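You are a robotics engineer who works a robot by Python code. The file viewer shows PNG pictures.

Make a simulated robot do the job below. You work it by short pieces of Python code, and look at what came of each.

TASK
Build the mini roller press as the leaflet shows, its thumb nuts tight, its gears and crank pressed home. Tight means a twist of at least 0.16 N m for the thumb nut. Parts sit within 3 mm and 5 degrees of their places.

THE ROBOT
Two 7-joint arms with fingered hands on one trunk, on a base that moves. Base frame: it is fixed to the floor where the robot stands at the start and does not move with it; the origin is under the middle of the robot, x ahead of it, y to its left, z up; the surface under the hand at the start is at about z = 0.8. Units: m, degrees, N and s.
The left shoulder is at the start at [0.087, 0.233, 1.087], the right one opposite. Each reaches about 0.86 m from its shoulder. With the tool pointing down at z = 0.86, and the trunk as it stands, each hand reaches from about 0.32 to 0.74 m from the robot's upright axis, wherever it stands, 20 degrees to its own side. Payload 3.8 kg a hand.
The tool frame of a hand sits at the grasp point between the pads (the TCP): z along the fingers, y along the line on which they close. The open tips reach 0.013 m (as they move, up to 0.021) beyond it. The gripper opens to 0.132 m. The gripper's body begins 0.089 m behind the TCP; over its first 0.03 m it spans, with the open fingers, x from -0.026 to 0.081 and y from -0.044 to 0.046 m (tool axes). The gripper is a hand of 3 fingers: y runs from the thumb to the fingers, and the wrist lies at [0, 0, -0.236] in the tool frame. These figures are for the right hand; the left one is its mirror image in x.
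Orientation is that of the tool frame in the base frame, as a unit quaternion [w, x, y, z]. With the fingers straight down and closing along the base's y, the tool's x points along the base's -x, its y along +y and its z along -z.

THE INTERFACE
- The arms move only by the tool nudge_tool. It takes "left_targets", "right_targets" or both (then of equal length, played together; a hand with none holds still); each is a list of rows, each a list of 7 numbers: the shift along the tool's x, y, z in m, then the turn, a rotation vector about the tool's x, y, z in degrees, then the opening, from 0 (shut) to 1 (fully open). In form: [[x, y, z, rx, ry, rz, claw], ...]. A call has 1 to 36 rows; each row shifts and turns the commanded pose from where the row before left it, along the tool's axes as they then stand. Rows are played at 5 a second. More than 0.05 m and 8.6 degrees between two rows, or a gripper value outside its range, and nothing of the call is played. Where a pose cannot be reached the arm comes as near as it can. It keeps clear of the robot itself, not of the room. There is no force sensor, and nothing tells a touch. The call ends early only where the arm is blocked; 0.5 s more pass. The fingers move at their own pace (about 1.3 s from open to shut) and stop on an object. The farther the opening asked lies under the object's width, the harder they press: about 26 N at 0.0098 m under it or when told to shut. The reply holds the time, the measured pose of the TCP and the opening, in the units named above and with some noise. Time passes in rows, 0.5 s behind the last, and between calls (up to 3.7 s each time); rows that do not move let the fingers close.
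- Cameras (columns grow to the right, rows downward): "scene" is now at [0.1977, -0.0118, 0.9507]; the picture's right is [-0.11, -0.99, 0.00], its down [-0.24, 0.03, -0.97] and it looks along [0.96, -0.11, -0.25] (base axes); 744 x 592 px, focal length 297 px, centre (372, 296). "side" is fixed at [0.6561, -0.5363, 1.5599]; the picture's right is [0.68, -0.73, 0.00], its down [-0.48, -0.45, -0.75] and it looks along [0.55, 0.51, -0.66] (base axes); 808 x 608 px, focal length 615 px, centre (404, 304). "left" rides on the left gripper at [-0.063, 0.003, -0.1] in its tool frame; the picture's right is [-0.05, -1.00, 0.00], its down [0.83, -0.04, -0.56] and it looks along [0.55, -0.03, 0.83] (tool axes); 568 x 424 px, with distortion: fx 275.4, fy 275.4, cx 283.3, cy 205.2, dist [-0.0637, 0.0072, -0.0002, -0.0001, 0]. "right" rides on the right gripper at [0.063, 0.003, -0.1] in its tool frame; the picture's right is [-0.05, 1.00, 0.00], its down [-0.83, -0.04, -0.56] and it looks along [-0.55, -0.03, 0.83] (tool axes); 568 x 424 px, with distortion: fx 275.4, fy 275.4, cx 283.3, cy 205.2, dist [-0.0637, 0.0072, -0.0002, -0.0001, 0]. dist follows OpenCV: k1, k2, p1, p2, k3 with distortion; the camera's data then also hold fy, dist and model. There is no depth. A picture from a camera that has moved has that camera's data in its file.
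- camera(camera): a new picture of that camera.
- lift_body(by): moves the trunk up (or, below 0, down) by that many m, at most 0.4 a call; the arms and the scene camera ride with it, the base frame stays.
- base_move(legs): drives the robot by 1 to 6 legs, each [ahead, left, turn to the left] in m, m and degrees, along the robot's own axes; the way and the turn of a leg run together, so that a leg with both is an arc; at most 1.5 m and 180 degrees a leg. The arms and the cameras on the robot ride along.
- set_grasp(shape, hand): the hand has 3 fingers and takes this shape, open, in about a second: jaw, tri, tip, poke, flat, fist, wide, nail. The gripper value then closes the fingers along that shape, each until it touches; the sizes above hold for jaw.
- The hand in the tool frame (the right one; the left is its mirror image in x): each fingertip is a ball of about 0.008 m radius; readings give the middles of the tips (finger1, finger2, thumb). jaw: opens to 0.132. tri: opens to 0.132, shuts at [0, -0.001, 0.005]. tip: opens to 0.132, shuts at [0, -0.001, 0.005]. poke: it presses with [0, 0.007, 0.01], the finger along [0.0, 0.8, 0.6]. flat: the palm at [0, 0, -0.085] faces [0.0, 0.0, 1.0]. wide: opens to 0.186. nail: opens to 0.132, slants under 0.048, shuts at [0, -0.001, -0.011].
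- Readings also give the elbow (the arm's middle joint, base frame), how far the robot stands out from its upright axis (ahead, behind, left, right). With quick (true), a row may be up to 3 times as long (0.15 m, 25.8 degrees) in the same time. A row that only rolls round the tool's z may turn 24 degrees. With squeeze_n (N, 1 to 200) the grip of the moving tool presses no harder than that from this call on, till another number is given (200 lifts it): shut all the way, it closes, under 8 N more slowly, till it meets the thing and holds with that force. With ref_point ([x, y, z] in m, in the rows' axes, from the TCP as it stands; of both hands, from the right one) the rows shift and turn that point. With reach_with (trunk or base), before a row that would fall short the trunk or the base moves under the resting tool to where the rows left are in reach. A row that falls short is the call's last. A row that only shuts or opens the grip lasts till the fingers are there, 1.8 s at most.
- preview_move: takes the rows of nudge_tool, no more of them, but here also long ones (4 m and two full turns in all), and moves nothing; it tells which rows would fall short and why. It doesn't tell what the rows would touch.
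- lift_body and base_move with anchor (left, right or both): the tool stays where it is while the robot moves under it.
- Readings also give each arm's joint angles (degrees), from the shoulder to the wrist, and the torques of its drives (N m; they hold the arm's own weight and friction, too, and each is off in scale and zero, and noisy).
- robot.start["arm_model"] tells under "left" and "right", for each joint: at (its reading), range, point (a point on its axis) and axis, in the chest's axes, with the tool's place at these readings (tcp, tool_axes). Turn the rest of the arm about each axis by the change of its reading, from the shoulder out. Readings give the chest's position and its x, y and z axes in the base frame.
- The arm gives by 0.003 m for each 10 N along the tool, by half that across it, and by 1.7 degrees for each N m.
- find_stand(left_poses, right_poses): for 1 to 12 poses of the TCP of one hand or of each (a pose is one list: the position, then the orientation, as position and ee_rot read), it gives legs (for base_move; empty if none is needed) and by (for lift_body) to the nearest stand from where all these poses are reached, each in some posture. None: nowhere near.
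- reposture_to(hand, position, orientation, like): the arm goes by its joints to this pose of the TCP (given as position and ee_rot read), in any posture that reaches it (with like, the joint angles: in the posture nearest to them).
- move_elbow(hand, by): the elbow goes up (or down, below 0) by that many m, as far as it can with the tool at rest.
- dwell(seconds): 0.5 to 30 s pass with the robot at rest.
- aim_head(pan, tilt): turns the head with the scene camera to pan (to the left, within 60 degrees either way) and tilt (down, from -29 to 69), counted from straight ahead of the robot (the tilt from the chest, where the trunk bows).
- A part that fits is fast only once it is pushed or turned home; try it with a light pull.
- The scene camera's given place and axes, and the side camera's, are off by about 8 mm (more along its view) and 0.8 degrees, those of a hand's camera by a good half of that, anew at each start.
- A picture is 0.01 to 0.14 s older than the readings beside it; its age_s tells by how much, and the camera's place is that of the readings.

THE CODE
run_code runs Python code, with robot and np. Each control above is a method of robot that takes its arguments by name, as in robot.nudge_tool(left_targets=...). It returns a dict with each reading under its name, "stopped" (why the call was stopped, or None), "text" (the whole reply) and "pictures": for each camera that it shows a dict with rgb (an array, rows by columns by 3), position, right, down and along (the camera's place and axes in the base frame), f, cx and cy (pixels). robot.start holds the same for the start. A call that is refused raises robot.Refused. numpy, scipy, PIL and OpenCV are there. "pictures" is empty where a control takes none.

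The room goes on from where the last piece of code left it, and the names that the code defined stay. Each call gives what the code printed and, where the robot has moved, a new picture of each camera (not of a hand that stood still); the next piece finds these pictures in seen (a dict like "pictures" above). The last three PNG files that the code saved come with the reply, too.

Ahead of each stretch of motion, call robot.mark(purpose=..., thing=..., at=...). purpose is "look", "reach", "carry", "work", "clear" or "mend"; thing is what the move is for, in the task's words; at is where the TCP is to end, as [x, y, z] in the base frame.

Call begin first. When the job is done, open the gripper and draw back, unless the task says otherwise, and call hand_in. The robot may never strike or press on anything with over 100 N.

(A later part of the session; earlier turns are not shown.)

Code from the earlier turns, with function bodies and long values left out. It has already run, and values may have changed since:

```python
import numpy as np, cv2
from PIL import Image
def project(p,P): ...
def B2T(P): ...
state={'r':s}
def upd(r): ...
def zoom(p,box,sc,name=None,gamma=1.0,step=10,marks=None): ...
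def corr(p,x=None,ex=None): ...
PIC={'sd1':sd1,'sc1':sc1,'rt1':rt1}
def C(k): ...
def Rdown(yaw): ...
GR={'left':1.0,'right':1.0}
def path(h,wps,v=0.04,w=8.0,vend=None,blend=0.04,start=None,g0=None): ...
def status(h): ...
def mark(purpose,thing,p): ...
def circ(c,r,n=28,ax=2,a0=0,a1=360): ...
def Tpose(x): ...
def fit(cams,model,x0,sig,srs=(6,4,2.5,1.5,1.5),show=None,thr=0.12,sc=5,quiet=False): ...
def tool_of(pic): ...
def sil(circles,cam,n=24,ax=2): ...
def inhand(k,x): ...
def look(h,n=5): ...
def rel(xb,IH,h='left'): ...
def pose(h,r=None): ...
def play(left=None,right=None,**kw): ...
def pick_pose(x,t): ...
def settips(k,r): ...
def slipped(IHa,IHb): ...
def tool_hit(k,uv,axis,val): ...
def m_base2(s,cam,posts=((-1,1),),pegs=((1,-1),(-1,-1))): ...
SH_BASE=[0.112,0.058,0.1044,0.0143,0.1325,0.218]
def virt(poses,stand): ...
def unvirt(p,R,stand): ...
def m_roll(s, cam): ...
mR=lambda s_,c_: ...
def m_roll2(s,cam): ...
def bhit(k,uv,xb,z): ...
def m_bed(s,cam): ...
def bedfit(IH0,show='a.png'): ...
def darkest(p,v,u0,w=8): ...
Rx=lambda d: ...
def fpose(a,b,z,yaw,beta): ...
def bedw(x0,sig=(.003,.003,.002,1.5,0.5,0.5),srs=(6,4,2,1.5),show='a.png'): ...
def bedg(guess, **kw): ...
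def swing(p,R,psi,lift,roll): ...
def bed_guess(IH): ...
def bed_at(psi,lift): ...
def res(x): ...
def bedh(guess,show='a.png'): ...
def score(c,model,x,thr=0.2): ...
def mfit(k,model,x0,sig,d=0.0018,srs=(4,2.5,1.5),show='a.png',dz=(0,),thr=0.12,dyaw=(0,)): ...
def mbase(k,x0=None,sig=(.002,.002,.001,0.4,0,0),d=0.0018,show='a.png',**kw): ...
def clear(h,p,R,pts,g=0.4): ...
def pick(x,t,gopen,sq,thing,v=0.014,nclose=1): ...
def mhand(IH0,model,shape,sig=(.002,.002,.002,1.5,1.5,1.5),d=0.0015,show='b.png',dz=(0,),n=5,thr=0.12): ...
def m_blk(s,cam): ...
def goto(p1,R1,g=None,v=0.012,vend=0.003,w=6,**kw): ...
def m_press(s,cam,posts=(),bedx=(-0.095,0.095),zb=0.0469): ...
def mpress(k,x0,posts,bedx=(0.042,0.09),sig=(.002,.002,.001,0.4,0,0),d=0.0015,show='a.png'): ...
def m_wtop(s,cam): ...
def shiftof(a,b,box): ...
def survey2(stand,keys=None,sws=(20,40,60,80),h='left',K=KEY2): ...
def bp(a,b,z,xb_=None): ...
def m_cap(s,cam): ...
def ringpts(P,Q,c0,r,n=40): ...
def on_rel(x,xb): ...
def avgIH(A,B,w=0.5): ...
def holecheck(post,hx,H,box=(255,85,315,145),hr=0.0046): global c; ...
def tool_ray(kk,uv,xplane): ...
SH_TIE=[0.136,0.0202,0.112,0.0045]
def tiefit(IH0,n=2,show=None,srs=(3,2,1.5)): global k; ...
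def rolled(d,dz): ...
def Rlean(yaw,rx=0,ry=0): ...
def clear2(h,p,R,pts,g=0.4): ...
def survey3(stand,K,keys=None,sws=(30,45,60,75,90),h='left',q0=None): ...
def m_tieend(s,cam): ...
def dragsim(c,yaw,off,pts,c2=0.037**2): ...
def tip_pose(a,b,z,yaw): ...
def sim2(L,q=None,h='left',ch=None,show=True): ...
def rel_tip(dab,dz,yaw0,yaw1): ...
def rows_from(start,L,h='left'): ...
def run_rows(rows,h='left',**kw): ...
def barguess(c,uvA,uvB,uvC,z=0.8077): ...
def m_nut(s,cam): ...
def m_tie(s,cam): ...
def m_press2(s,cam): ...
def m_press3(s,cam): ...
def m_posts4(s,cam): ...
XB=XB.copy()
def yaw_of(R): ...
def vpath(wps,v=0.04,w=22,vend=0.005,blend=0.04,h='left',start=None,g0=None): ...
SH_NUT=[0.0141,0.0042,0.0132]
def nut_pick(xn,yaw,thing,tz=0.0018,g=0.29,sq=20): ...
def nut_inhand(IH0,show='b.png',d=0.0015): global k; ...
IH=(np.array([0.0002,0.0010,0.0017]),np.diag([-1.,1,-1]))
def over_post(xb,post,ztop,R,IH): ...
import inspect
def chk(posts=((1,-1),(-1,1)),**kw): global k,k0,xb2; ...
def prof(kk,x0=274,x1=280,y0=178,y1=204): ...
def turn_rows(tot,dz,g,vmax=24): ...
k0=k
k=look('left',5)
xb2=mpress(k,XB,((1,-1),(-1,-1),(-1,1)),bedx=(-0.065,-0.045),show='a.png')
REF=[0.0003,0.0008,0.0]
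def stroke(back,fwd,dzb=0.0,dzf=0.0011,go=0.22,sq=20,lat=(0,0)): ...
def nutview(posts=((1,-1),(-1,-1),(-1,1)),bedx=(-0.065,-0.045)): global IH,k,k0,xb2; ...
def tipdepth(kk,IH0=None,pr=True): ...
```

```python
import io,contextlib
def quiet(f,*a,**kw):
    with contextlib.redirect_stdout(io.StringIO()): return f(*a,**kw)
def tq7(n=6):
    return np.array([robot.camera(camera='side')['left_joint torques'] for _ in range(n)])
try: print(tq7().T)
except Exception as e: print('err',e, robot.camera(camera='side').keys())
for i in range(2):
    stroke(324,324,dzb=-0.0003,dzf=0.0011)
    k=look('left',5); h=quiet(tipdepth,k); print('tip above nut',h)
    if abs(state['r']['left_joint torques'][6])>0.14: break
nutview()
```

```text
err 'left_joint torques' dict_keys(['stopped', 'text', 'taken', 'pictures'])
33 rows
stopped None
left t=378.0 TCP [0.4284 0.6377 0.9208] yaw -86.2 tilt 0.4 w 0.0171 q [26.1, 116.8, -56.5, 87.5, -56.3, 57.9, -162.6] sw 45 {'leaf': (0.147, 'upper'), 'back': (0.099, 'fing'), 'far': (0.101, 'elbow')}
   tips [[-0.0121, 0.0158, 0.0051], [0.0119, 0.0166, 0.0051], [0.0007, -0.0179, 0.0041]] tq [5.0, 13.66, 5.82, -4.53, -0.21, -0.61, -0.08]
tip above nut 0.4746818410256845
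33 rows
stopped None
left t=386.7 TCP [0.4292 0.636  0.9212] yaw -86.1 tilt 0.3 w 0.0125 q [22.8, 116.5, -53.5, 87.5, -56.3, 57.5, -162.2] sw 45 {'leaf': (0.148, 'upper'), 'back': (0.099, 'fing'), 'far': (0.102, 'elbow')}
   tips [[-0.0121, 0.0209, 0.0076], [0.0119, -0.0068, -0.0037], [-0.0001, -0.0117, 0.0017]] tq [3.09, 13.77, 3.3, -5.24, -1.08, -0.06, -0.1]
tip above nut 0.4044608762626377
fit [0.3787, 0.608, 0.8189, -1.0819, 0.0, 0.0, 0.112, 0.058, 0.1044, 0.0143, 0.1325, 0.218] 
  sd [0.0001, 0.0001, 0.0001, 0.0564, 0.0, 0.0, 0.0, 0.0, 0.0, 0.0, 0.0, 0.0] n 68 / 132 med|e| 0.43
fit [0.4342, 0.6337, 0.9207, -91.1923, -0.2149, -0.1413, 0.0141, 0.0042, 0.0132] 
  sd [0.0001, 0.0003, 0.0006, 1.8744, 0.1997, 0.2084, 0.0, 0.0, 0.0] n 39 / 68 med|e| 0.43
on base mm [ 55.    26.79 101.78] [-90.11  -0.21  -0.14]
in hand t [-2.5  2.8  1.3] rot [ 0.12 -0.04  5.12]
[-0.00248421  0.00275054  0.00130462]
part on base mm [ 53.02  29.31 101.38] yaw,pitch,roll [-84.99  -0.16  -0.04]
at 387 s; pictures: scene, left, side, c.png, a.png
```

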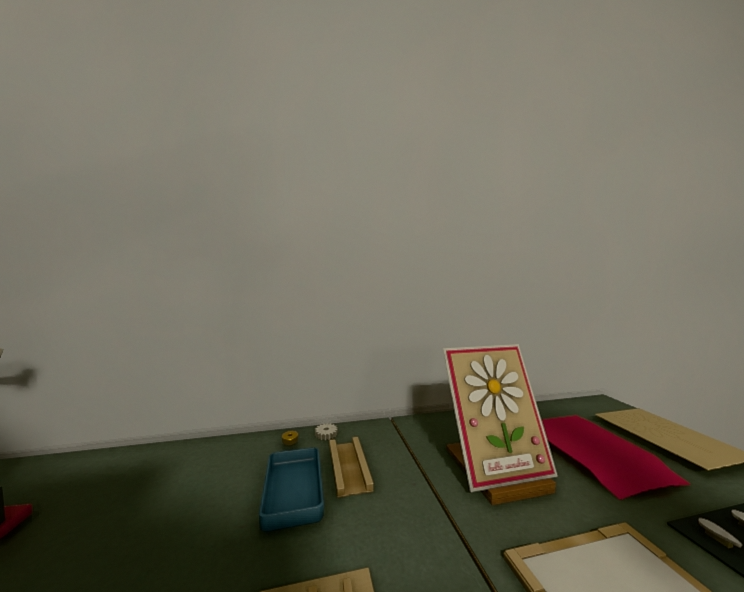

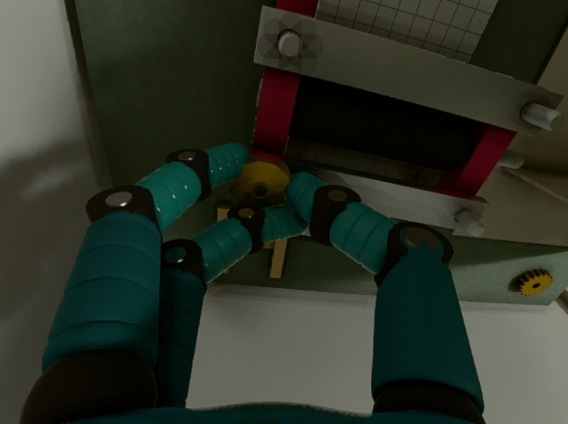

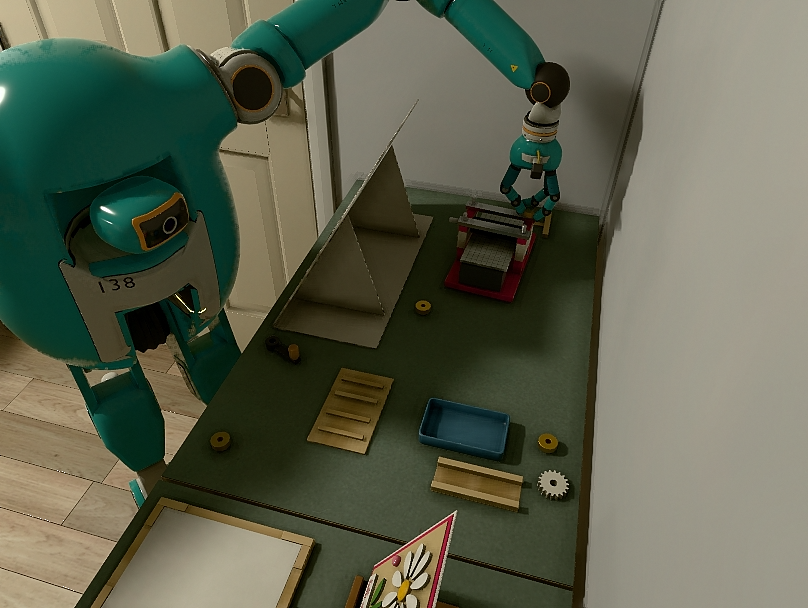

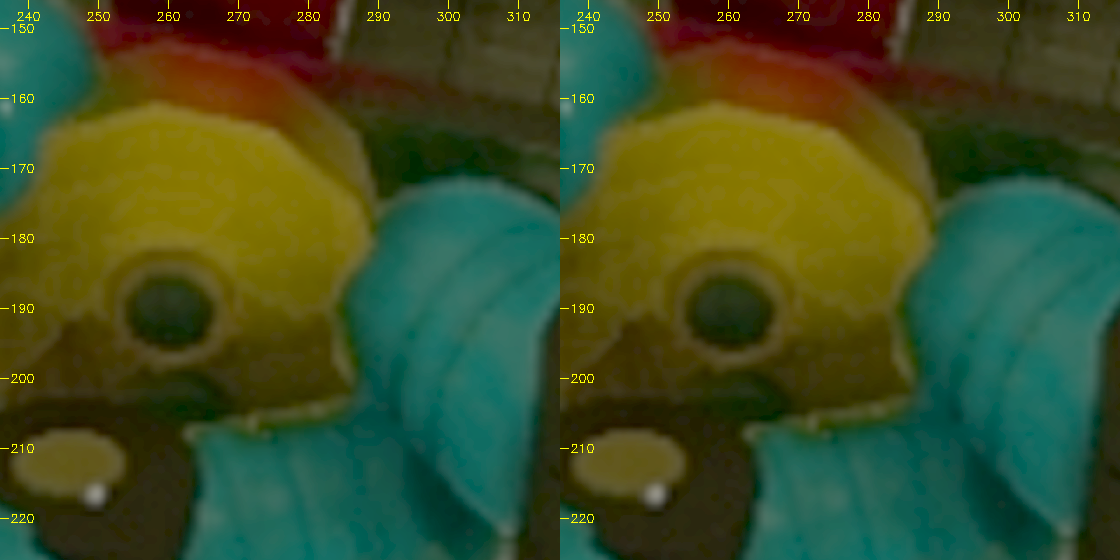

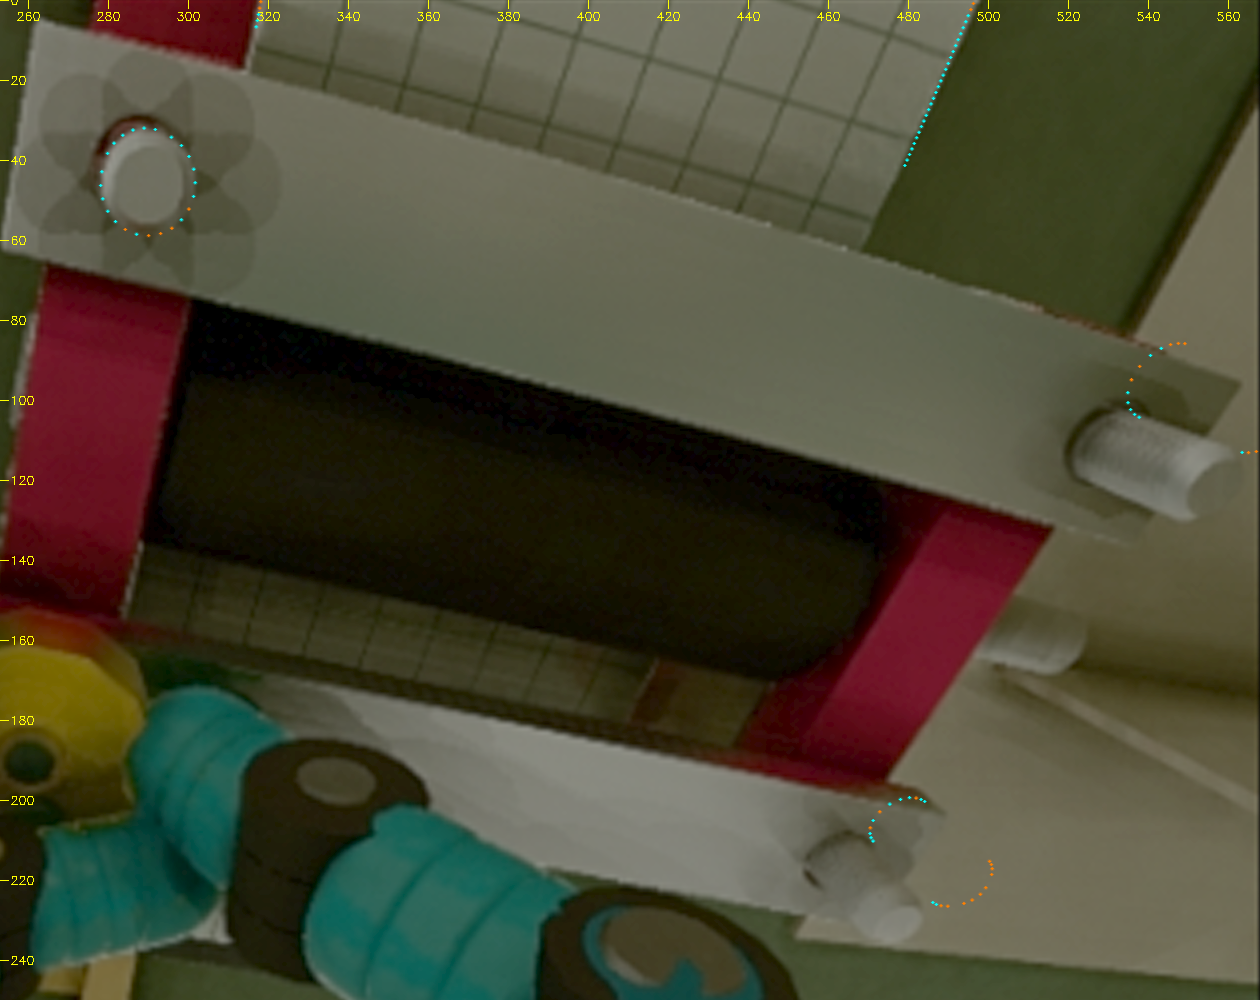

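```python
def findpress(kk,posts,bedx,x0=None,yaws=(-8,-6,-4,-2,0),pivot=(1,1)):
    x0=XB if x0 is None else x0; best=None; c=corr(PIC[kk]); Pp=bp(pivot[0]*0.056,pivot[1]*0.029,0,x0)
    model=lambda s_,c_:m_press(s_,c_,posts=posts,bedx=bedx)
    for y in yaws:
        x=np.array(x0,float).copy(); x[3]+=y; x[:3]+=B2T(Pp)-B2T(bp(pivot[0]*0.056,pivot[1]*0.029,0,x))
        try: x=quiet(mfit,kk,model,list(x)+SH_BASE,[.003,.003,.001,1.5,0,0]+[0]*6,d=0.003,show=None)
        except Exception as e: continue
        s=score(c,model,x)
        if best is None or s>best[0]: best=(s,x)
    return mpress(kk,best[1],posts,bedx=bedx,d=0.0005)
xb2=findpress(k,((1,-1),(-1,-1),(-1,1)),(-0.065,-0.045)); print(xb2)
p,R=tool_of(PIC[k]); Pp=bp(0.056,0.029,0.1044,xb2); print('post tip in tool',(R.T@(Pp-p)*1000).round(1),project(corr(PIC[k]),Pp))
ims=[zoom(PIC[kk],(236,146,316,226),7,None,gamma=0.5,step=10) for kk in ('lt162',k)]
Image.fromarray(np.hstack(ims)).save('c.png')
print(quiet(mpress,'lt162',XB,((1,-1),(-1,-1),(-1,1)),bedx=(-0.065,-0.045),show='b.png'))
```

```text
fit [0.3819, 0.6124, 0.8184, -4.4941, 0.0, 0.0, 0.112, 0.058, 0.1044, 0.0143, 0.1325, 0.218] 
  sd [0.0001, 0.0001, 0.0001, 0.0479, 0.0, 0.0, 0.0, 0.0, 0.0, 0.0, 0.0, 0.0] n 100 / 132 med|e| 0.26
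[ 0.38194827  0.61235708  0.8184029  -4.49405633  0.          0.
  0.112       0.058       0.1044      0.0143      0.1325      0.218     ]
post tip in tool [ 0.3  8.8 -0.8] [258.13711355 193.08328797]
[ 0.37521281  0.61047482  0.81661206 -0.27552329  0.          0.
  0.112       0.058       0.1044      0.0143      0.1325      0.218     ]
at 387 s; pictures: a.png, c.png, b.png
```

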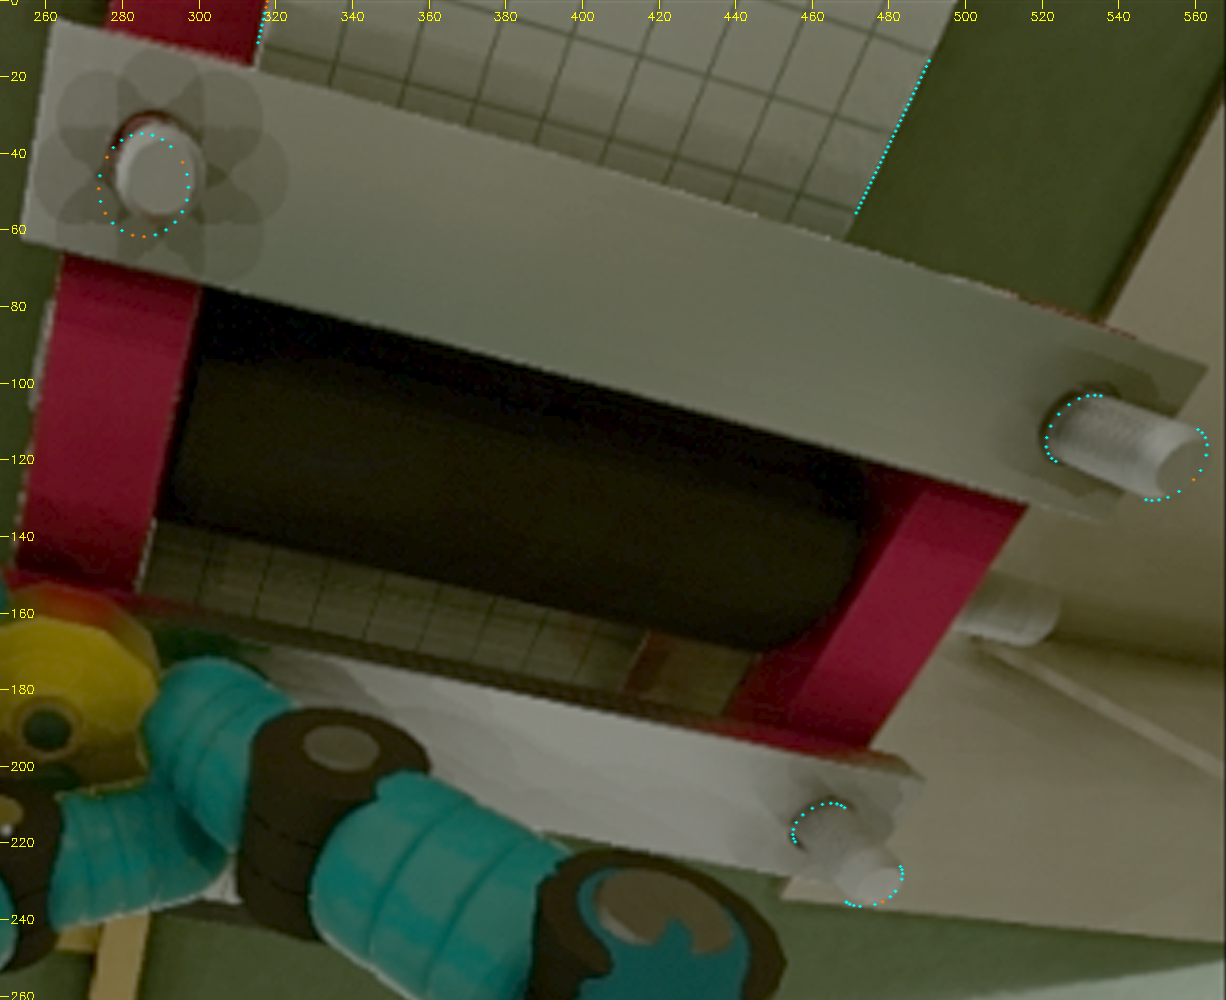

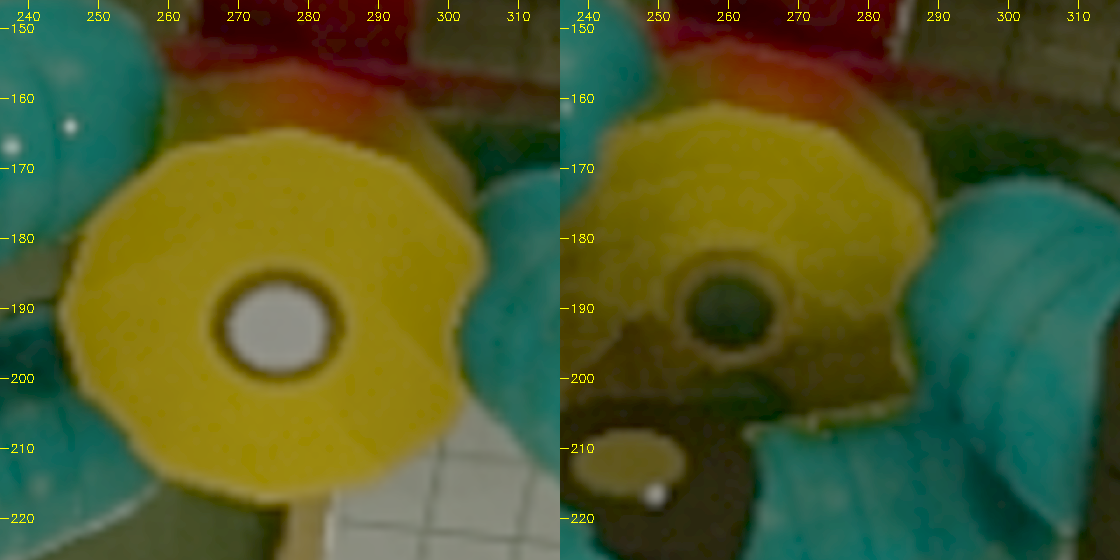

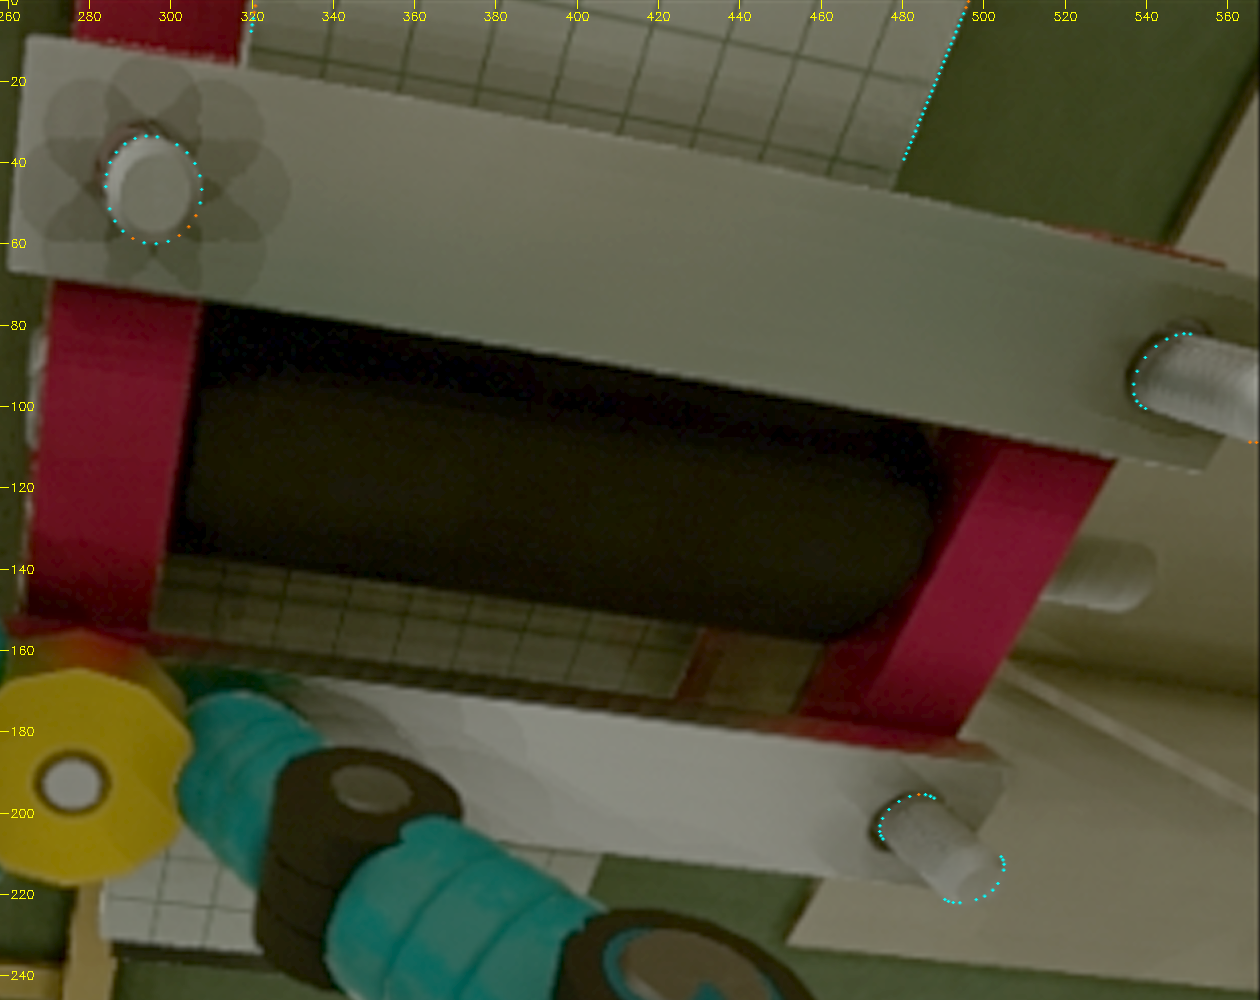

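```python
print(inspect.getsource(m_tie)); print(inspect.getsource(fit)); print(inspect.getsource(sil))
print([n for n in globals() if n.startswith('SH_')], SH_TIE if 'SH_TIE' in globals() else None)
zoom(PIC['lt159'],(510,100,568,160),16,'a.png',gamma=0.8,step=5)
zoom(PIC['lt157'],(480,20,545,70),16,'b.png',gamma=0.8,step=5)
zoom(PIC[k],(240,172,280,208),24,'c.png',gamma=0.5,step=2)
```

```text
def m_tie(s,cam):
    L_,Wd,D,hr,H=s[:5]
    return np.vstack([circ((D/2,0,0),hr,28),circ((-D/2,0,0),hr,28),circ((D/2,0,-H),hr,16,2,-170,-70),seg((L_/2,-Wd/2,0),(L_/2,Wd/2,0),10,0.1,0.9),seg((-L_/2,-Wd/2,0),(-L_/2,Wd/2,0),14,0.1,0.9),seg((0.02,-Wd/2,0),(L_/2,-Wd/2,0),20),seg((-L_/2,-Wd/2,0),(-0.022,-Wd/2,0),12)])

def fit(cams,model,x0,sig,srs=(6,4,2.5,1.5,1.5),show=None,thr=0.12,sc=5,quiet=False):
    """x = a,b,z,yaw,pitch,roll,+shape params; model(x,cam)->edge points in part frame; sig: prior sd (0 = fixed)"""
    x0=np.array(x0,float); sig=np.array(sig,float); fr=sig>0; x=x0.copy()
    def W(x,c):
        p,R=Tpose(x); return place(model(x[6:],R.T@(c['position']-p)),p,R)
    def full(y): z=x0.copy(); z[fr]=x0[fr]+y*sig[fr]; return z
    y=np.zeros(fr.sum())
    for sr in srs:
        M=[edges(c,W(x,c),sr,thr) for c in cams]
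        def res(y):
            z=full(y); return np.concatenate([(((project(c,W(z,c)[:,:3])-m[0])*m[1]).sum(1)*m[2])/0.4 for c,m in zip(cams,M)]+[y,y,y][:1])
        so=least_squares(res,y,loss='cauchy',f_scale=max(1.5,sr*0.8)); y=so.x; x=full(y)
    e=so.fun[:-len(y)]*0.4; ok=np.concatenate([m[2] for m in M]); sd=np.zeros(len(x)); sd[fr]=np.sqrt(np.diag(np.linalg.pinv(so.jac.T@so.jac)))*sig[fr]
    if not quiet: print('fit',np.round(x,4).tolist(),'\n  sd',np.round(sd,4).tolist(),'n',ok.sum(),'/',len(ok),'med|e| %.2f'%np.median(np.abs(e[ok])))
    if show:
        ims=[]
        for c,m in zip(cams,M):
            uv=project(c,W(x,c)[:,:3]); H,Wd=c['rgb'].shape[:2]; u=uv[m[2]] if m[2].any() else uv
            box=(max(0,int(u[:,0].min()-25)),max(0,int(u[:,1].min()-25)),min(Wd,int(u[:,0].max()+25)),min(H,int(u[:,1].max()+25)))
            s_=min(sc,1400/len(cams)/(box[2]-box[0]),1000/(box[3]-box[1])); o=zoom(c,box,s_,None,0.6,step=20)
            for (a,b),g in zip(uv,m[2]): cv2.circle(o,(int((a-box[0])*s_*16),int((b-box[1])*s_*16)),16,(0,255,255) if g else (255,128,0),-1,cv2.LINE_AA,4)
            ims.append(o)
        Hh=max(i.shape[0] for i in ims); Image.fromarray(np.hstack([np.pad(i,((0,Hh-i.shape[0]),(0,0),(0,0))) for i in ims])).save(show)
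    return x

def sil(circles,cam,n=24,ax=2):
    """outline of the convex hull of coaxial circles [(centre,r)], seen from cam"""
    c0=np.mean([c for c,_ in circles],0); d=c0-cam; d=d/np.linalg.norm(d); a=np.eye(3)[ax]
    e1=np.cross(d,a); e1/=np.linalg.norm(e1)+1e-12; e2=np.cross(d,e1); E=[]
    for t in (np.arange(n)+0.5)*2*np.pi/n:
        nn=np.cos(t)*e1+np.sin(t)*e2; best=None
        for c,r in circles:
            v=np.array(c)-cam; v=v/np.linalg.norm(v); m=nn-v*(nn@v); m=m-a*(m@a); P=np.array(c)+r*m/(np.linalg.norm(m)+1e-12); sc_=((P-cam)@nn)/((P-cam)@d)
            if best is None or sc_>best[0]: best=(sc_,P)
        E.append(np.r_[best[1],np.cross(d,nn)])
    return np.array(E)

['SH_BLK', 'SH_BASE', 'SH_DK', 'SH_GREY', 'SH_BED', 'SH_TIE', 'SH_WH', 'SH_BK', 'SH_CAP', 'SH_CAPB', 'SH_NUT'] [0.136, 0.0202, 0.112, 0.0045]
at 387 s; pictures: a.png, b.png, c.png
```

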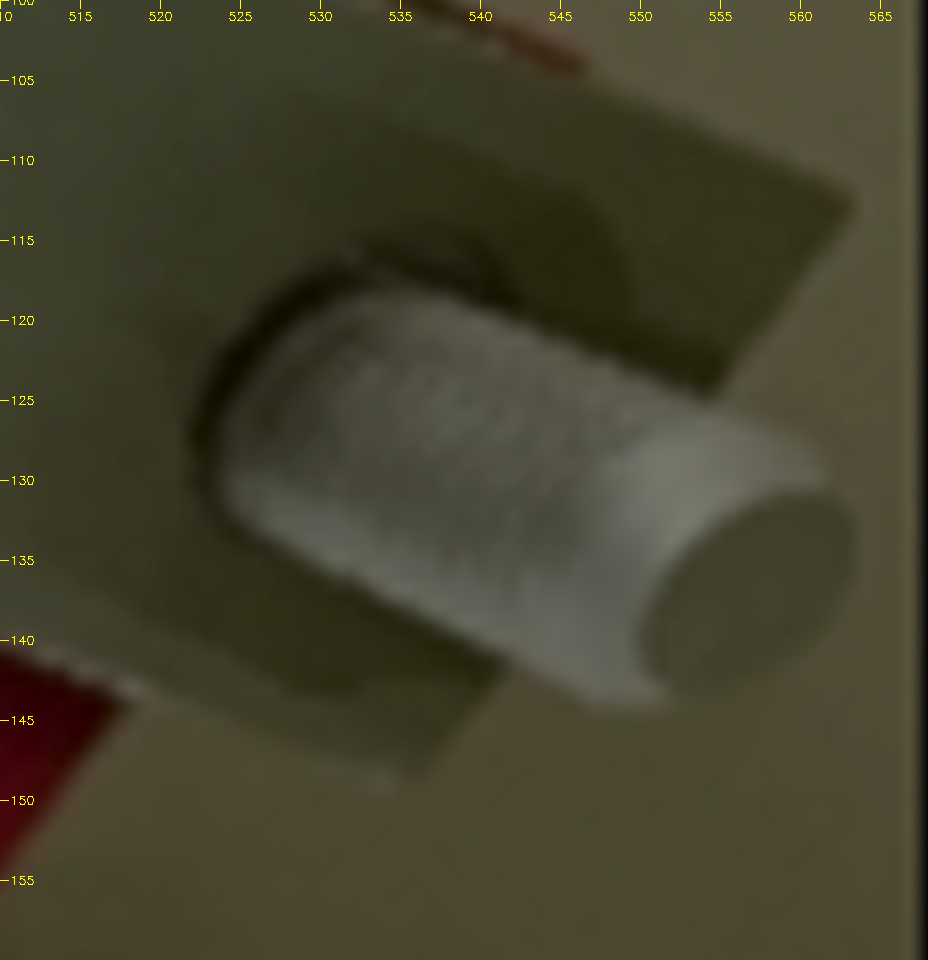

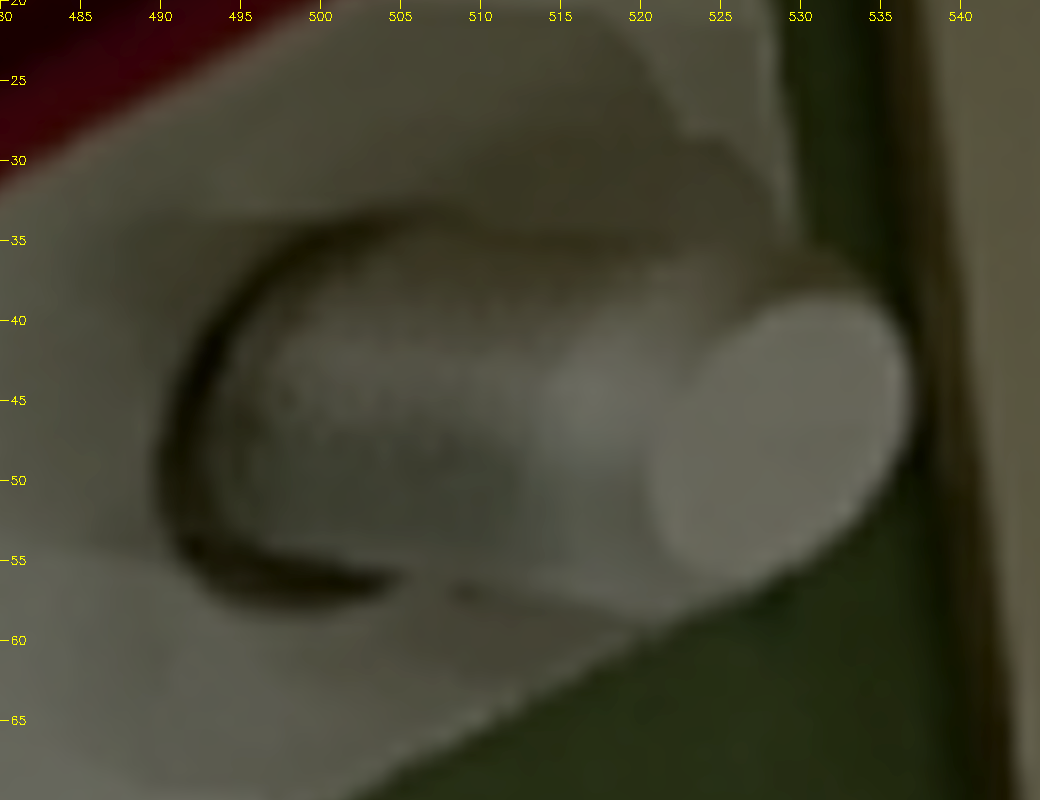

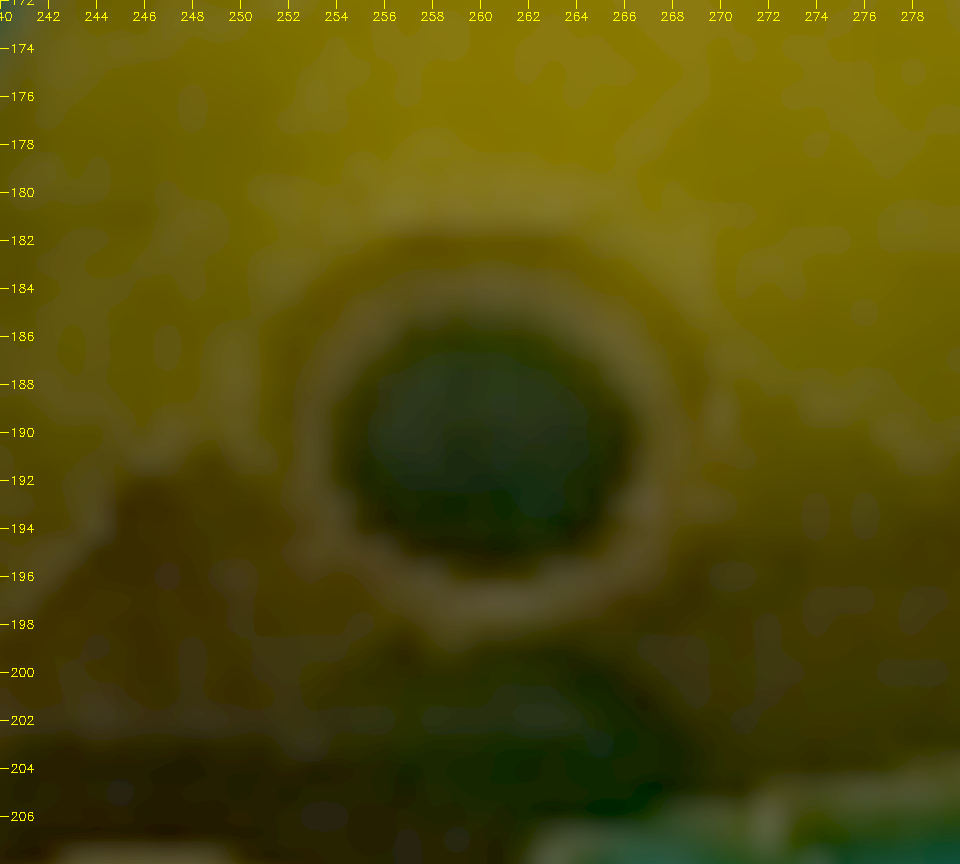

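```python
def m_ph(s,cam,posts):
    E=[]
    for sa,sb in posts:
        c=np.array([sa*0.056,sb*0.029,0.1044]); az=np.degrees(np.arctan2(cam[1]-c[1],cam[0]-c[0]))
        E.append(circ(c,s[1],24)); E.append(circ(c-[0,0,s[0]],s[2],24,2,az-100,az+100))
    return np.vstack(E)
for kk,posts in (('lt159',((1,-1),(-1,-1),(-1,1))),('lt157',((1,-1),(-1,1))),('lt158',((1,-1),(-1,1)))):
    x0=quiet(mpress,kk,XB,posts,bedx=(-0.065,-0.045) if kk=='lt159' else (0.045,0.09),show=None)
    for L0 in (0.0143,0.016):
        x=fit([corr(PIC[kk])],lambda s,c:m_ph(s,c,posts),list(x0[:6])+[L0,0.00275,0.0046],[.001,.001,.001,.3,0,0,.002,.0002,.0002],srs=(2.5,1.5,1.2),show='a.png' if kk=='lt159' else 'b.png' if kk=='lt157' else None,thr=0.06)
```

```text
fit [0.3761, 0.6097, 0.816, -0.3064, 0.0, 0.0, 0.0151, 0.003, 0.004] 
  sd [0.0, 0.0, 0.0001, 0.0242, 0.0, 0.0, 0.0001, 0.0, 0.0] n 136 / 144 med|e| 0.13
fit [0.376, 0.6097, 0.816, -0.3003, 0.0, 0.0, 0.0166, 0.003, 0.0039] 
  sd [0.0, 0.0, 0.0001, 0.0256, 0.0, 0.0, 0.0001, 0.0, 0.0] n 140 / 144 med|e| 0.16
fit [0.3752, 0.6098, 0.8163, -0.3151, 0.0, 0.0, 0.016, 0.0031, 0.0045] 
  sd [0.0, 0.0, 0.0001, 0.0392, 0.0, 0.0, 0.0002, 0.0, 0.0001] n 94 / 96 med|e| 0.33
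fit [0.3752, 0.6098, 0.8163, -0.1787, 0.0, 0.0, 0.0164, 0.0031, 0.0042] 
  sd [0.0, 0.0, 0.0001, 0.0359, 0.0, 0.0, 0.0002, 0.0, 0.0001] n 92 / 96 med|e| 0.34
fit [0.3755, 0.609, 0.8174, 0.2762, 0.0, 0.0, 0.0151, 0.0029, 0.0041] 
  sd [0.0001, 0.0001, 0.0001, 0.0779, 0.0, 0.0, 0.0002, 0.0, 0.0001] n 95 / 96 med|e| 0.32
fit [0.3755, 0.6087, 0.8174, -0.0825, 0.0, 0.0, 0.0162, 0.0029, 0.0043] 
  sd [0.0001, 0.0001, 0.0001, 0.0443, 0.0, 0.0, 0.0002, 0.0, 0.0001] n 93 / 96 med|e| 0.18
at 387 s; pictures: a.png, b.png
```

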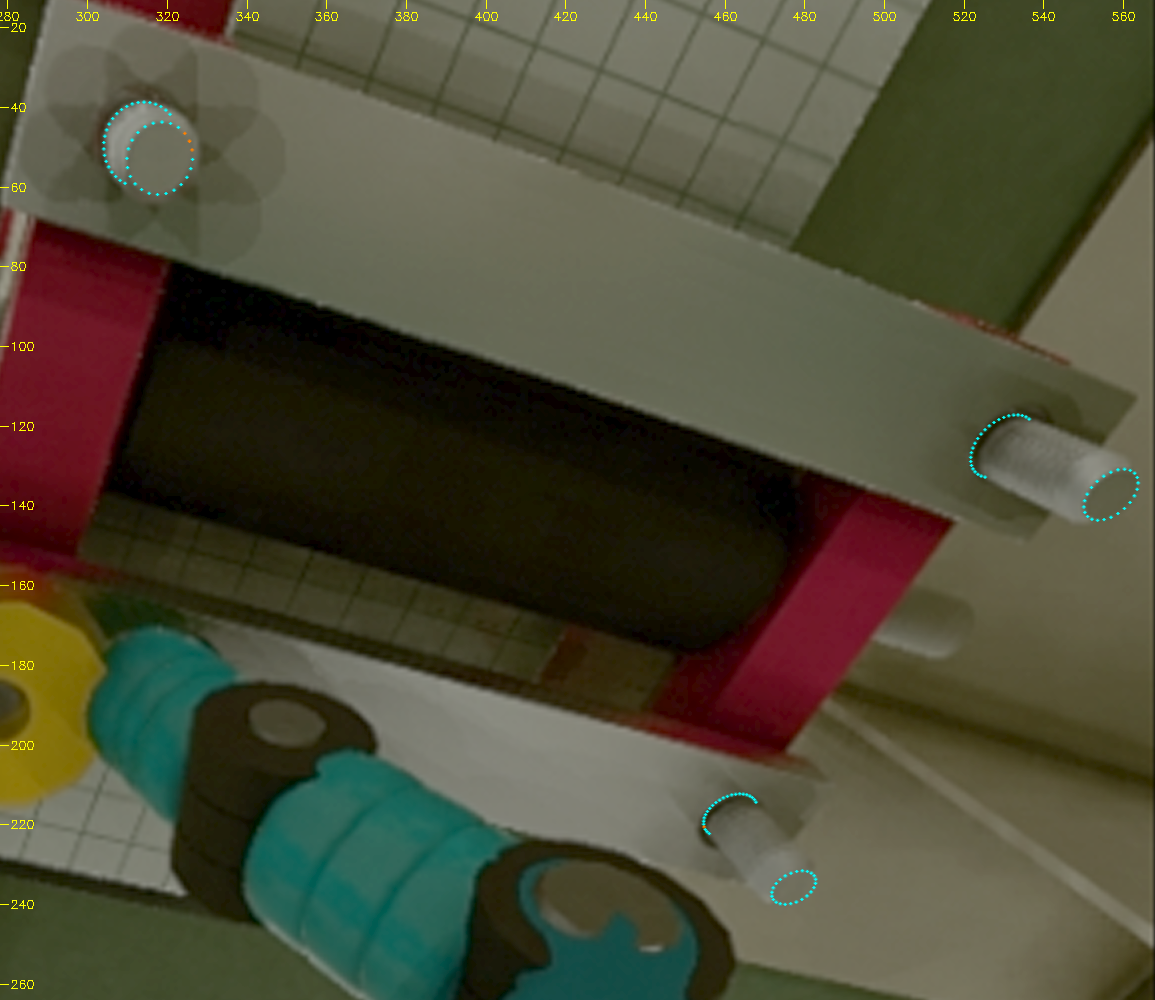

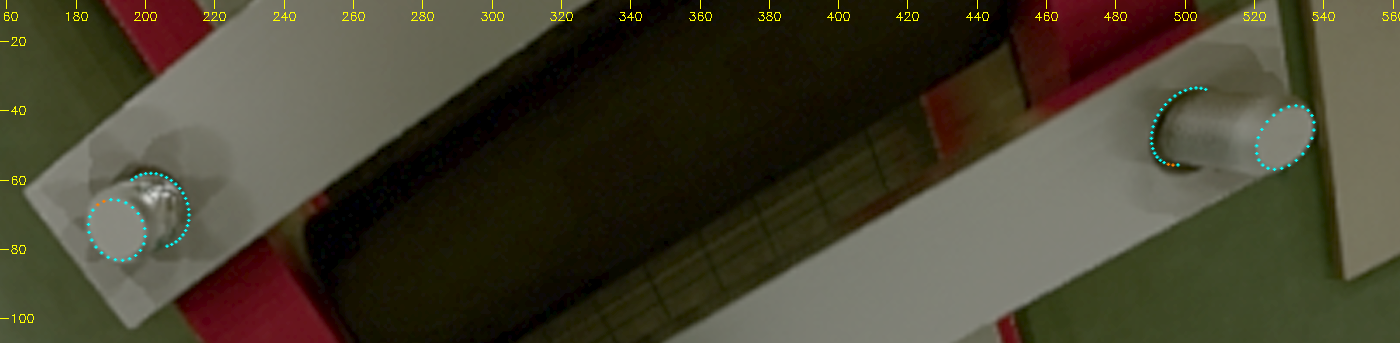

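```python
p,R=tool_of(PIC[k])
x0=np.r_[B2T(p+R@np.array([-0.001,0.008,0.0005])),yaw_of(R),0,0]
x=mfit(k,m_nut,np.r_[x0,SH_NUT],[.002,.002,0.001,15,0.2,0.2,0,0,0],d=0.001,dyaw=(0,-10,10),show='b.png')
t,_=inhand(k,x)
Pn=Tpose(x)[0]
R1=Rdown(-86+96); p1=Pn-R1@np.array([0.0002,0.0008,0.0022])
mark('mend','thumb nut',p1)
upd(robot.nudge_tool(left_targets=[[0,0,0,0,0,0,0.26]])); GR['left']=0.26
p,R=pose('left')
L=path('left',[(Pn-R@np.array([0.0002,0.0008,0.0022]),R,0.26)],v=0.004,vend=0.003)
L+= [(Pn-Rdown(-86+a)@np.array([0.0002,0.0008,0.0022]),Rdown(-86+a),0.26) for a in (8,24,40,56,72,88,96)]
play(left=L,quick=True); status('left')
k=look('left',5)
p,R=tool_of(PIC[k]); x0=np.r_[B2T(p+R@np.array([0.0002,0.0008,0.0022])),yaw_of(R),0,0]
x=mfit(k,m_nut,np.r_[x0,SH_NUT],[.002,.002,0.002,15,0.2,0.2,0,0,0],d=0.001,dyaw=(0,-10,10),show='b.png'); IHn=inhand(k,x)
tipdepth(k,IHn)
zoom(PIC[k],(160,100,400,280),5,'c.png',gamma=0.6)
```

```text
fit [0.4393, 0.6361, 0.9207, -96.0675, -0.0438, -0.0051, 0.0141, 0.0042, 0.0132] 
  sd [0.0001, 0.0003, 0.0005, 1.5061, 0.2007, 0.1986, 0.0, 0.0, 0.0] n 39 / 68 med|e| 0.21
in hand t [-0.5  8.   1.3] rot [-0.02  0.12  9.99]
["left joints allow a turn about the tool's z of: [100.0, -240.0]"]
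left t=391.0 TCP [0.4391 0.6332 0.9232] yaw 10.2 tilt 0.2 w 0.0342 q [18.4, 115.5, -47.6, 85.5, -56.8, 58.9, -65.5] sw 44 {'leaf': (0.145, 'upper'), 'back': (0.062, 'cam'), 'far': (0.102, 'elbow')}
   tips [[-0.0121, 0.025, 0.005], [0.012, 0.0254, 0.0043], [0.0002, -0.0254, 0.0033]] tq [4.64, 13.72, 5.38, -3.92, -0.09, 0.03, -0.04]
   err mm [-0.5 -2.1  0.3] deg [ 0.21 -0.1  -0.18]
left t=391.0 TCP [0.4395 0.6348 0.923 ] yaw 10.0 tilt 0.1 w 0.0342 q [18.4, 115.5, -47.6, 85.5, -56.8, 58.9, -65.5] sw 44 {'leaf': (0.145, 'upper'), 'back': (0.062, 'cam'), 'far': (0.102, 'elbow')}
   tips [[-0.0121, 0.025, 0.005], [0.012, 0.0254, 0.0043], [0.0002, -0.0254, 0.0033]] tq [4.64, 13.72, 5.38, -3.92, -0.09, 0.03, -0.04]
fit [0.439, 0.6356, 0.9195, -5.7781, -0.0001, -0.1489, 0.0141, 0.0042, 0.0132] 
  sd [0.0002, 0.0, 0.0003, 0.9778, 0.1909, 0.206, 0.0, 0.0, 0.0] n 68 / 68 med|e| 0.16
in hand t [0.7 2.  3.5] rot [-0.19  0.17 16.09]
fit [0.439, 0.6356, 0.9195, -5.7385, 0.0205, -0.1526, 0.0141, 0.0042, 0.0132] 
  sd [0.0001, 0.0, 0.0002, 0.9979, 0.1891, 0.206, 0.0, 0.0, 0.0] n 68 / 68 med|e| 0.16
lt165 hole [273.77 189.86] tip [273.53 190.72] area 118.0 tip above nut top mm 0.78
at 391 s; pictures: scene, left, side, b.png, c.png
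```

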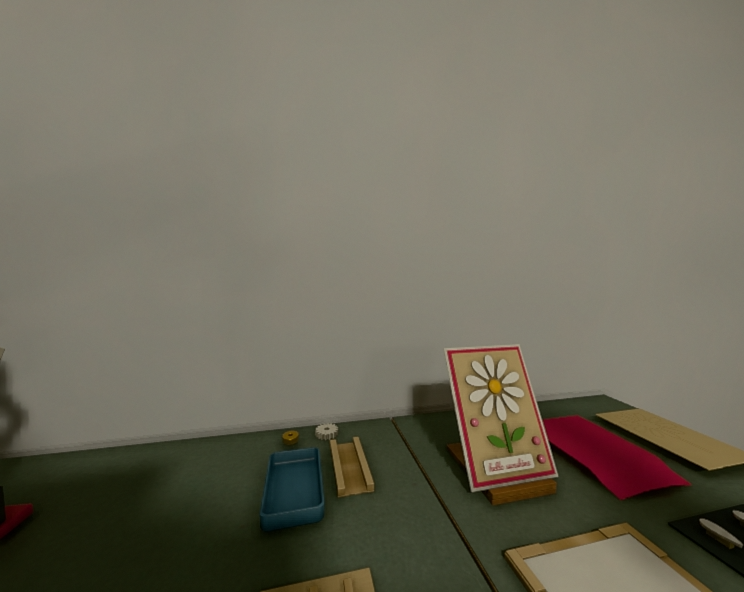

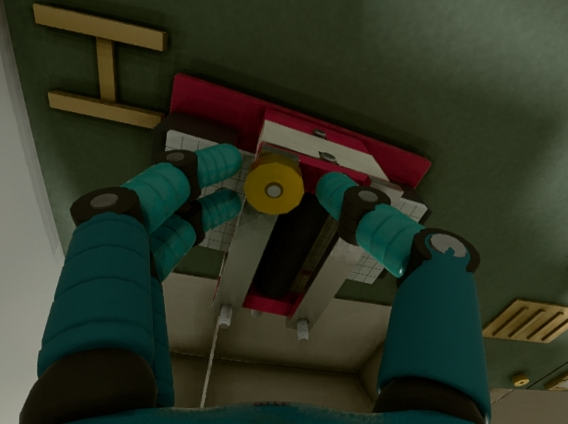

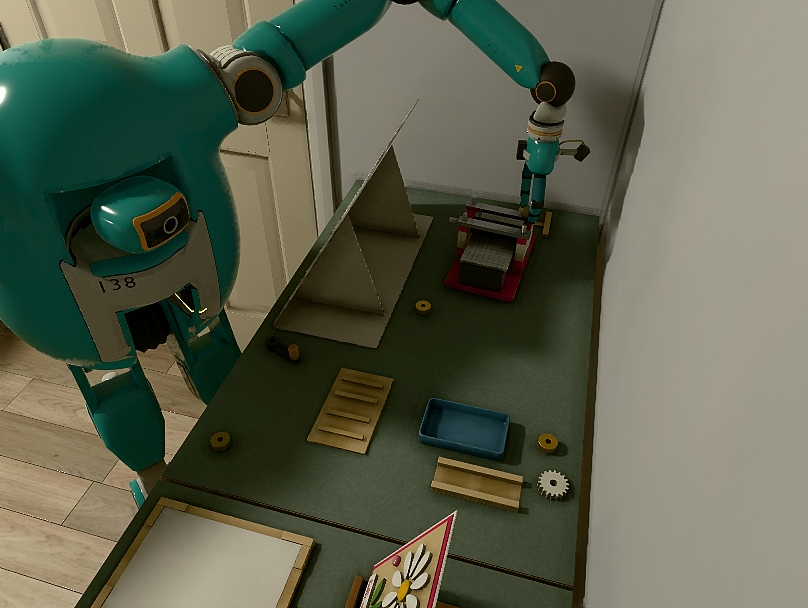

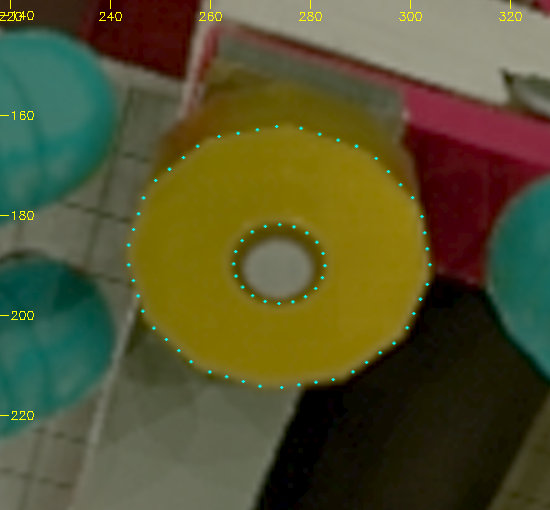

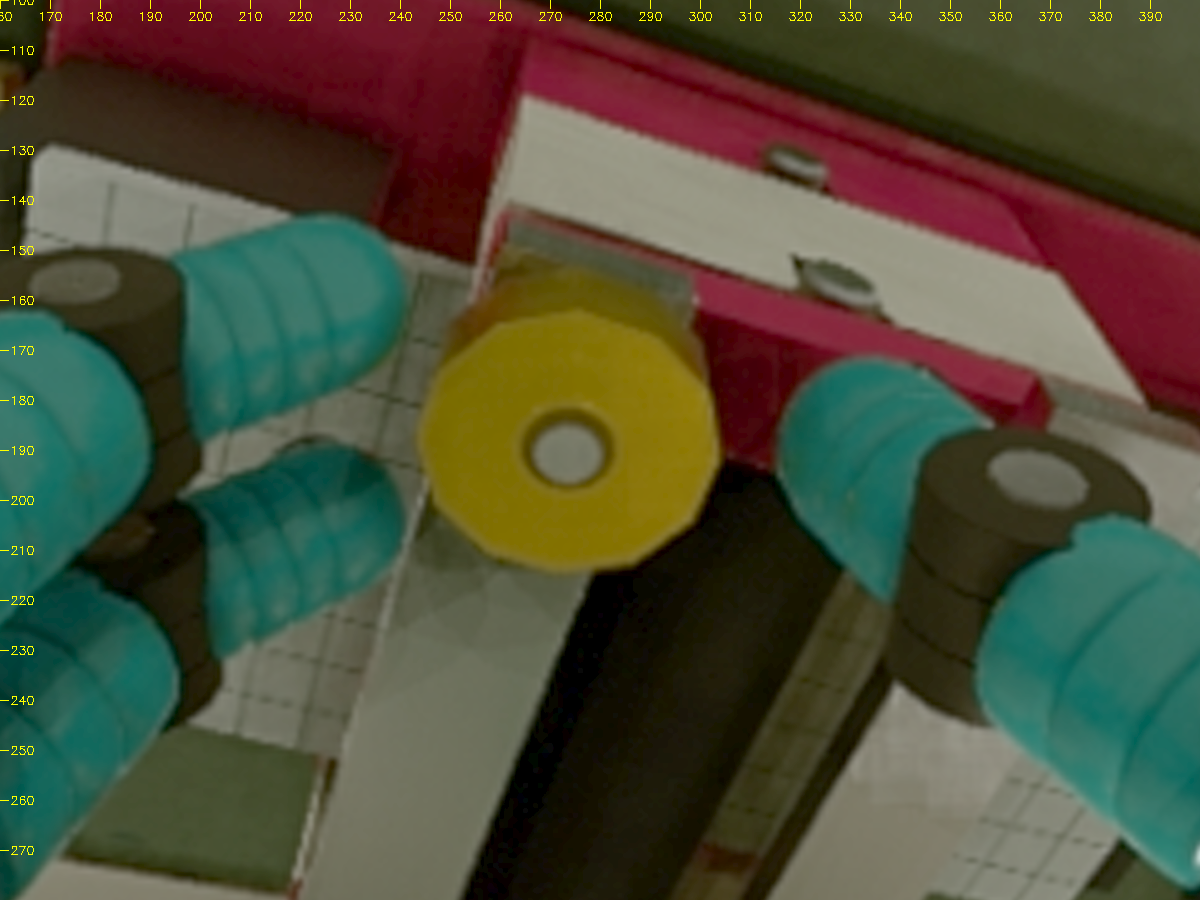

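```python
def tq(n=3):
    v=[state['r']['left_joint torques']]
    for i in range(n-1):
        v.append(upd(robot.dwell(seconds=0.5))['left_joint torques'])
    v=np.array(v); return v
mark('work','thumb nut',pose('left')[0])
run_rows([[0.0004,0.0012,0.0018,0,0,0,0.26],[0,0,0,0,0,0,0],[0,0,0,0,0,0,0],[0,0,0,0,0,0,0]],squeeze_n=20)
print(tq(3)[:,6])
for i in range(3):
    r=upd(robot.nudge_tool(left_targets=[[0,0,0,0,0,4,0]],ref_point=REF)); print(i,r['left_joint angles'][6],r['left_joint torques'],r['left_fingertips'])
    if r['left_joint torques'][6]<-0.3: break
k0=k;k=look('left',5)
p,R=tool_of(PIC[k]); x0=np.r_[B2T(p+R@np.array([0.0002,0.0008,0.0015])),yaw_of(R),0,0]
x=mfit(k,m_nut,np.r_[x0,SH_NUT],[.002,.002,0.002,15,0.2,0.2,0,0,0],d=0.001,dyaw=(0,-10,10),show='b.png'); IHn=inhand(k,x)
```

```text
stopped None
left t=393.2 TCP [0.437  0.634  0.9218] yaw 10.1 tilt 0.5 w 0.0188 q [18.3, 115.3, -47.8, 85.4, -56.7, 58.6, -65.8] sw 44 {'leaf': (0.144, 'upper'), 'back': (0.065, 'cam'), 'far': (0.102, 'elbow')}
   tips [[-0.0124, 0.0161, 0.0046], [0.0119, 0.0164, 0.0049], [0.0006, -0.0181, 0.0034]] tq [4.66, 15.41, 4.79, -5.18, -0.38, 0.01, 0.02]
[0.02 0.08 0.08]
0 -69.8 [4.79, 15.72, 5.15, -5.31, -0.65, -0.02, -0.11] [[-0.0124, 0.0161, 0.0046], [0.0119, 0.0164, 0.0049], [0.0006, -0.0181, 0.0034]]
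1 -73.4 [4.81, 15.69, 4.85, -5.4, -0.67, -0.11, -0.22] [[-0.0126, 0.0152, 0.0052], [0.0119, 0.0164, 0.0049], [0.0006, -0.0181, 0.0034]]
2 -77.0 [5.12, 15.88, 5.15, -5.25, -0.74, -0.33, -0.25] [[-0.0126, 0.0152, 0.0052], [0.0117, 0.0146, 0.0041], [0.0006, -0.0181, 0.0034]]
fit [0.4378, 0.636, 0.9203, -6.9089, -0.0024, -0.1465, 0.0141, 0.0042, 0.0132] 
  sd [0.0002, 0.0001, 0.0004, 1.4887, 0.1962, 0.2129, 0.0, 0.0, 0.0] n 44 / 68 med|e| 0.20
in hand t [0.5 0.8 1.9] rot [-0.36 -0.01  6.18]
at 396 s; pictures: scene, left, side, b.png
```

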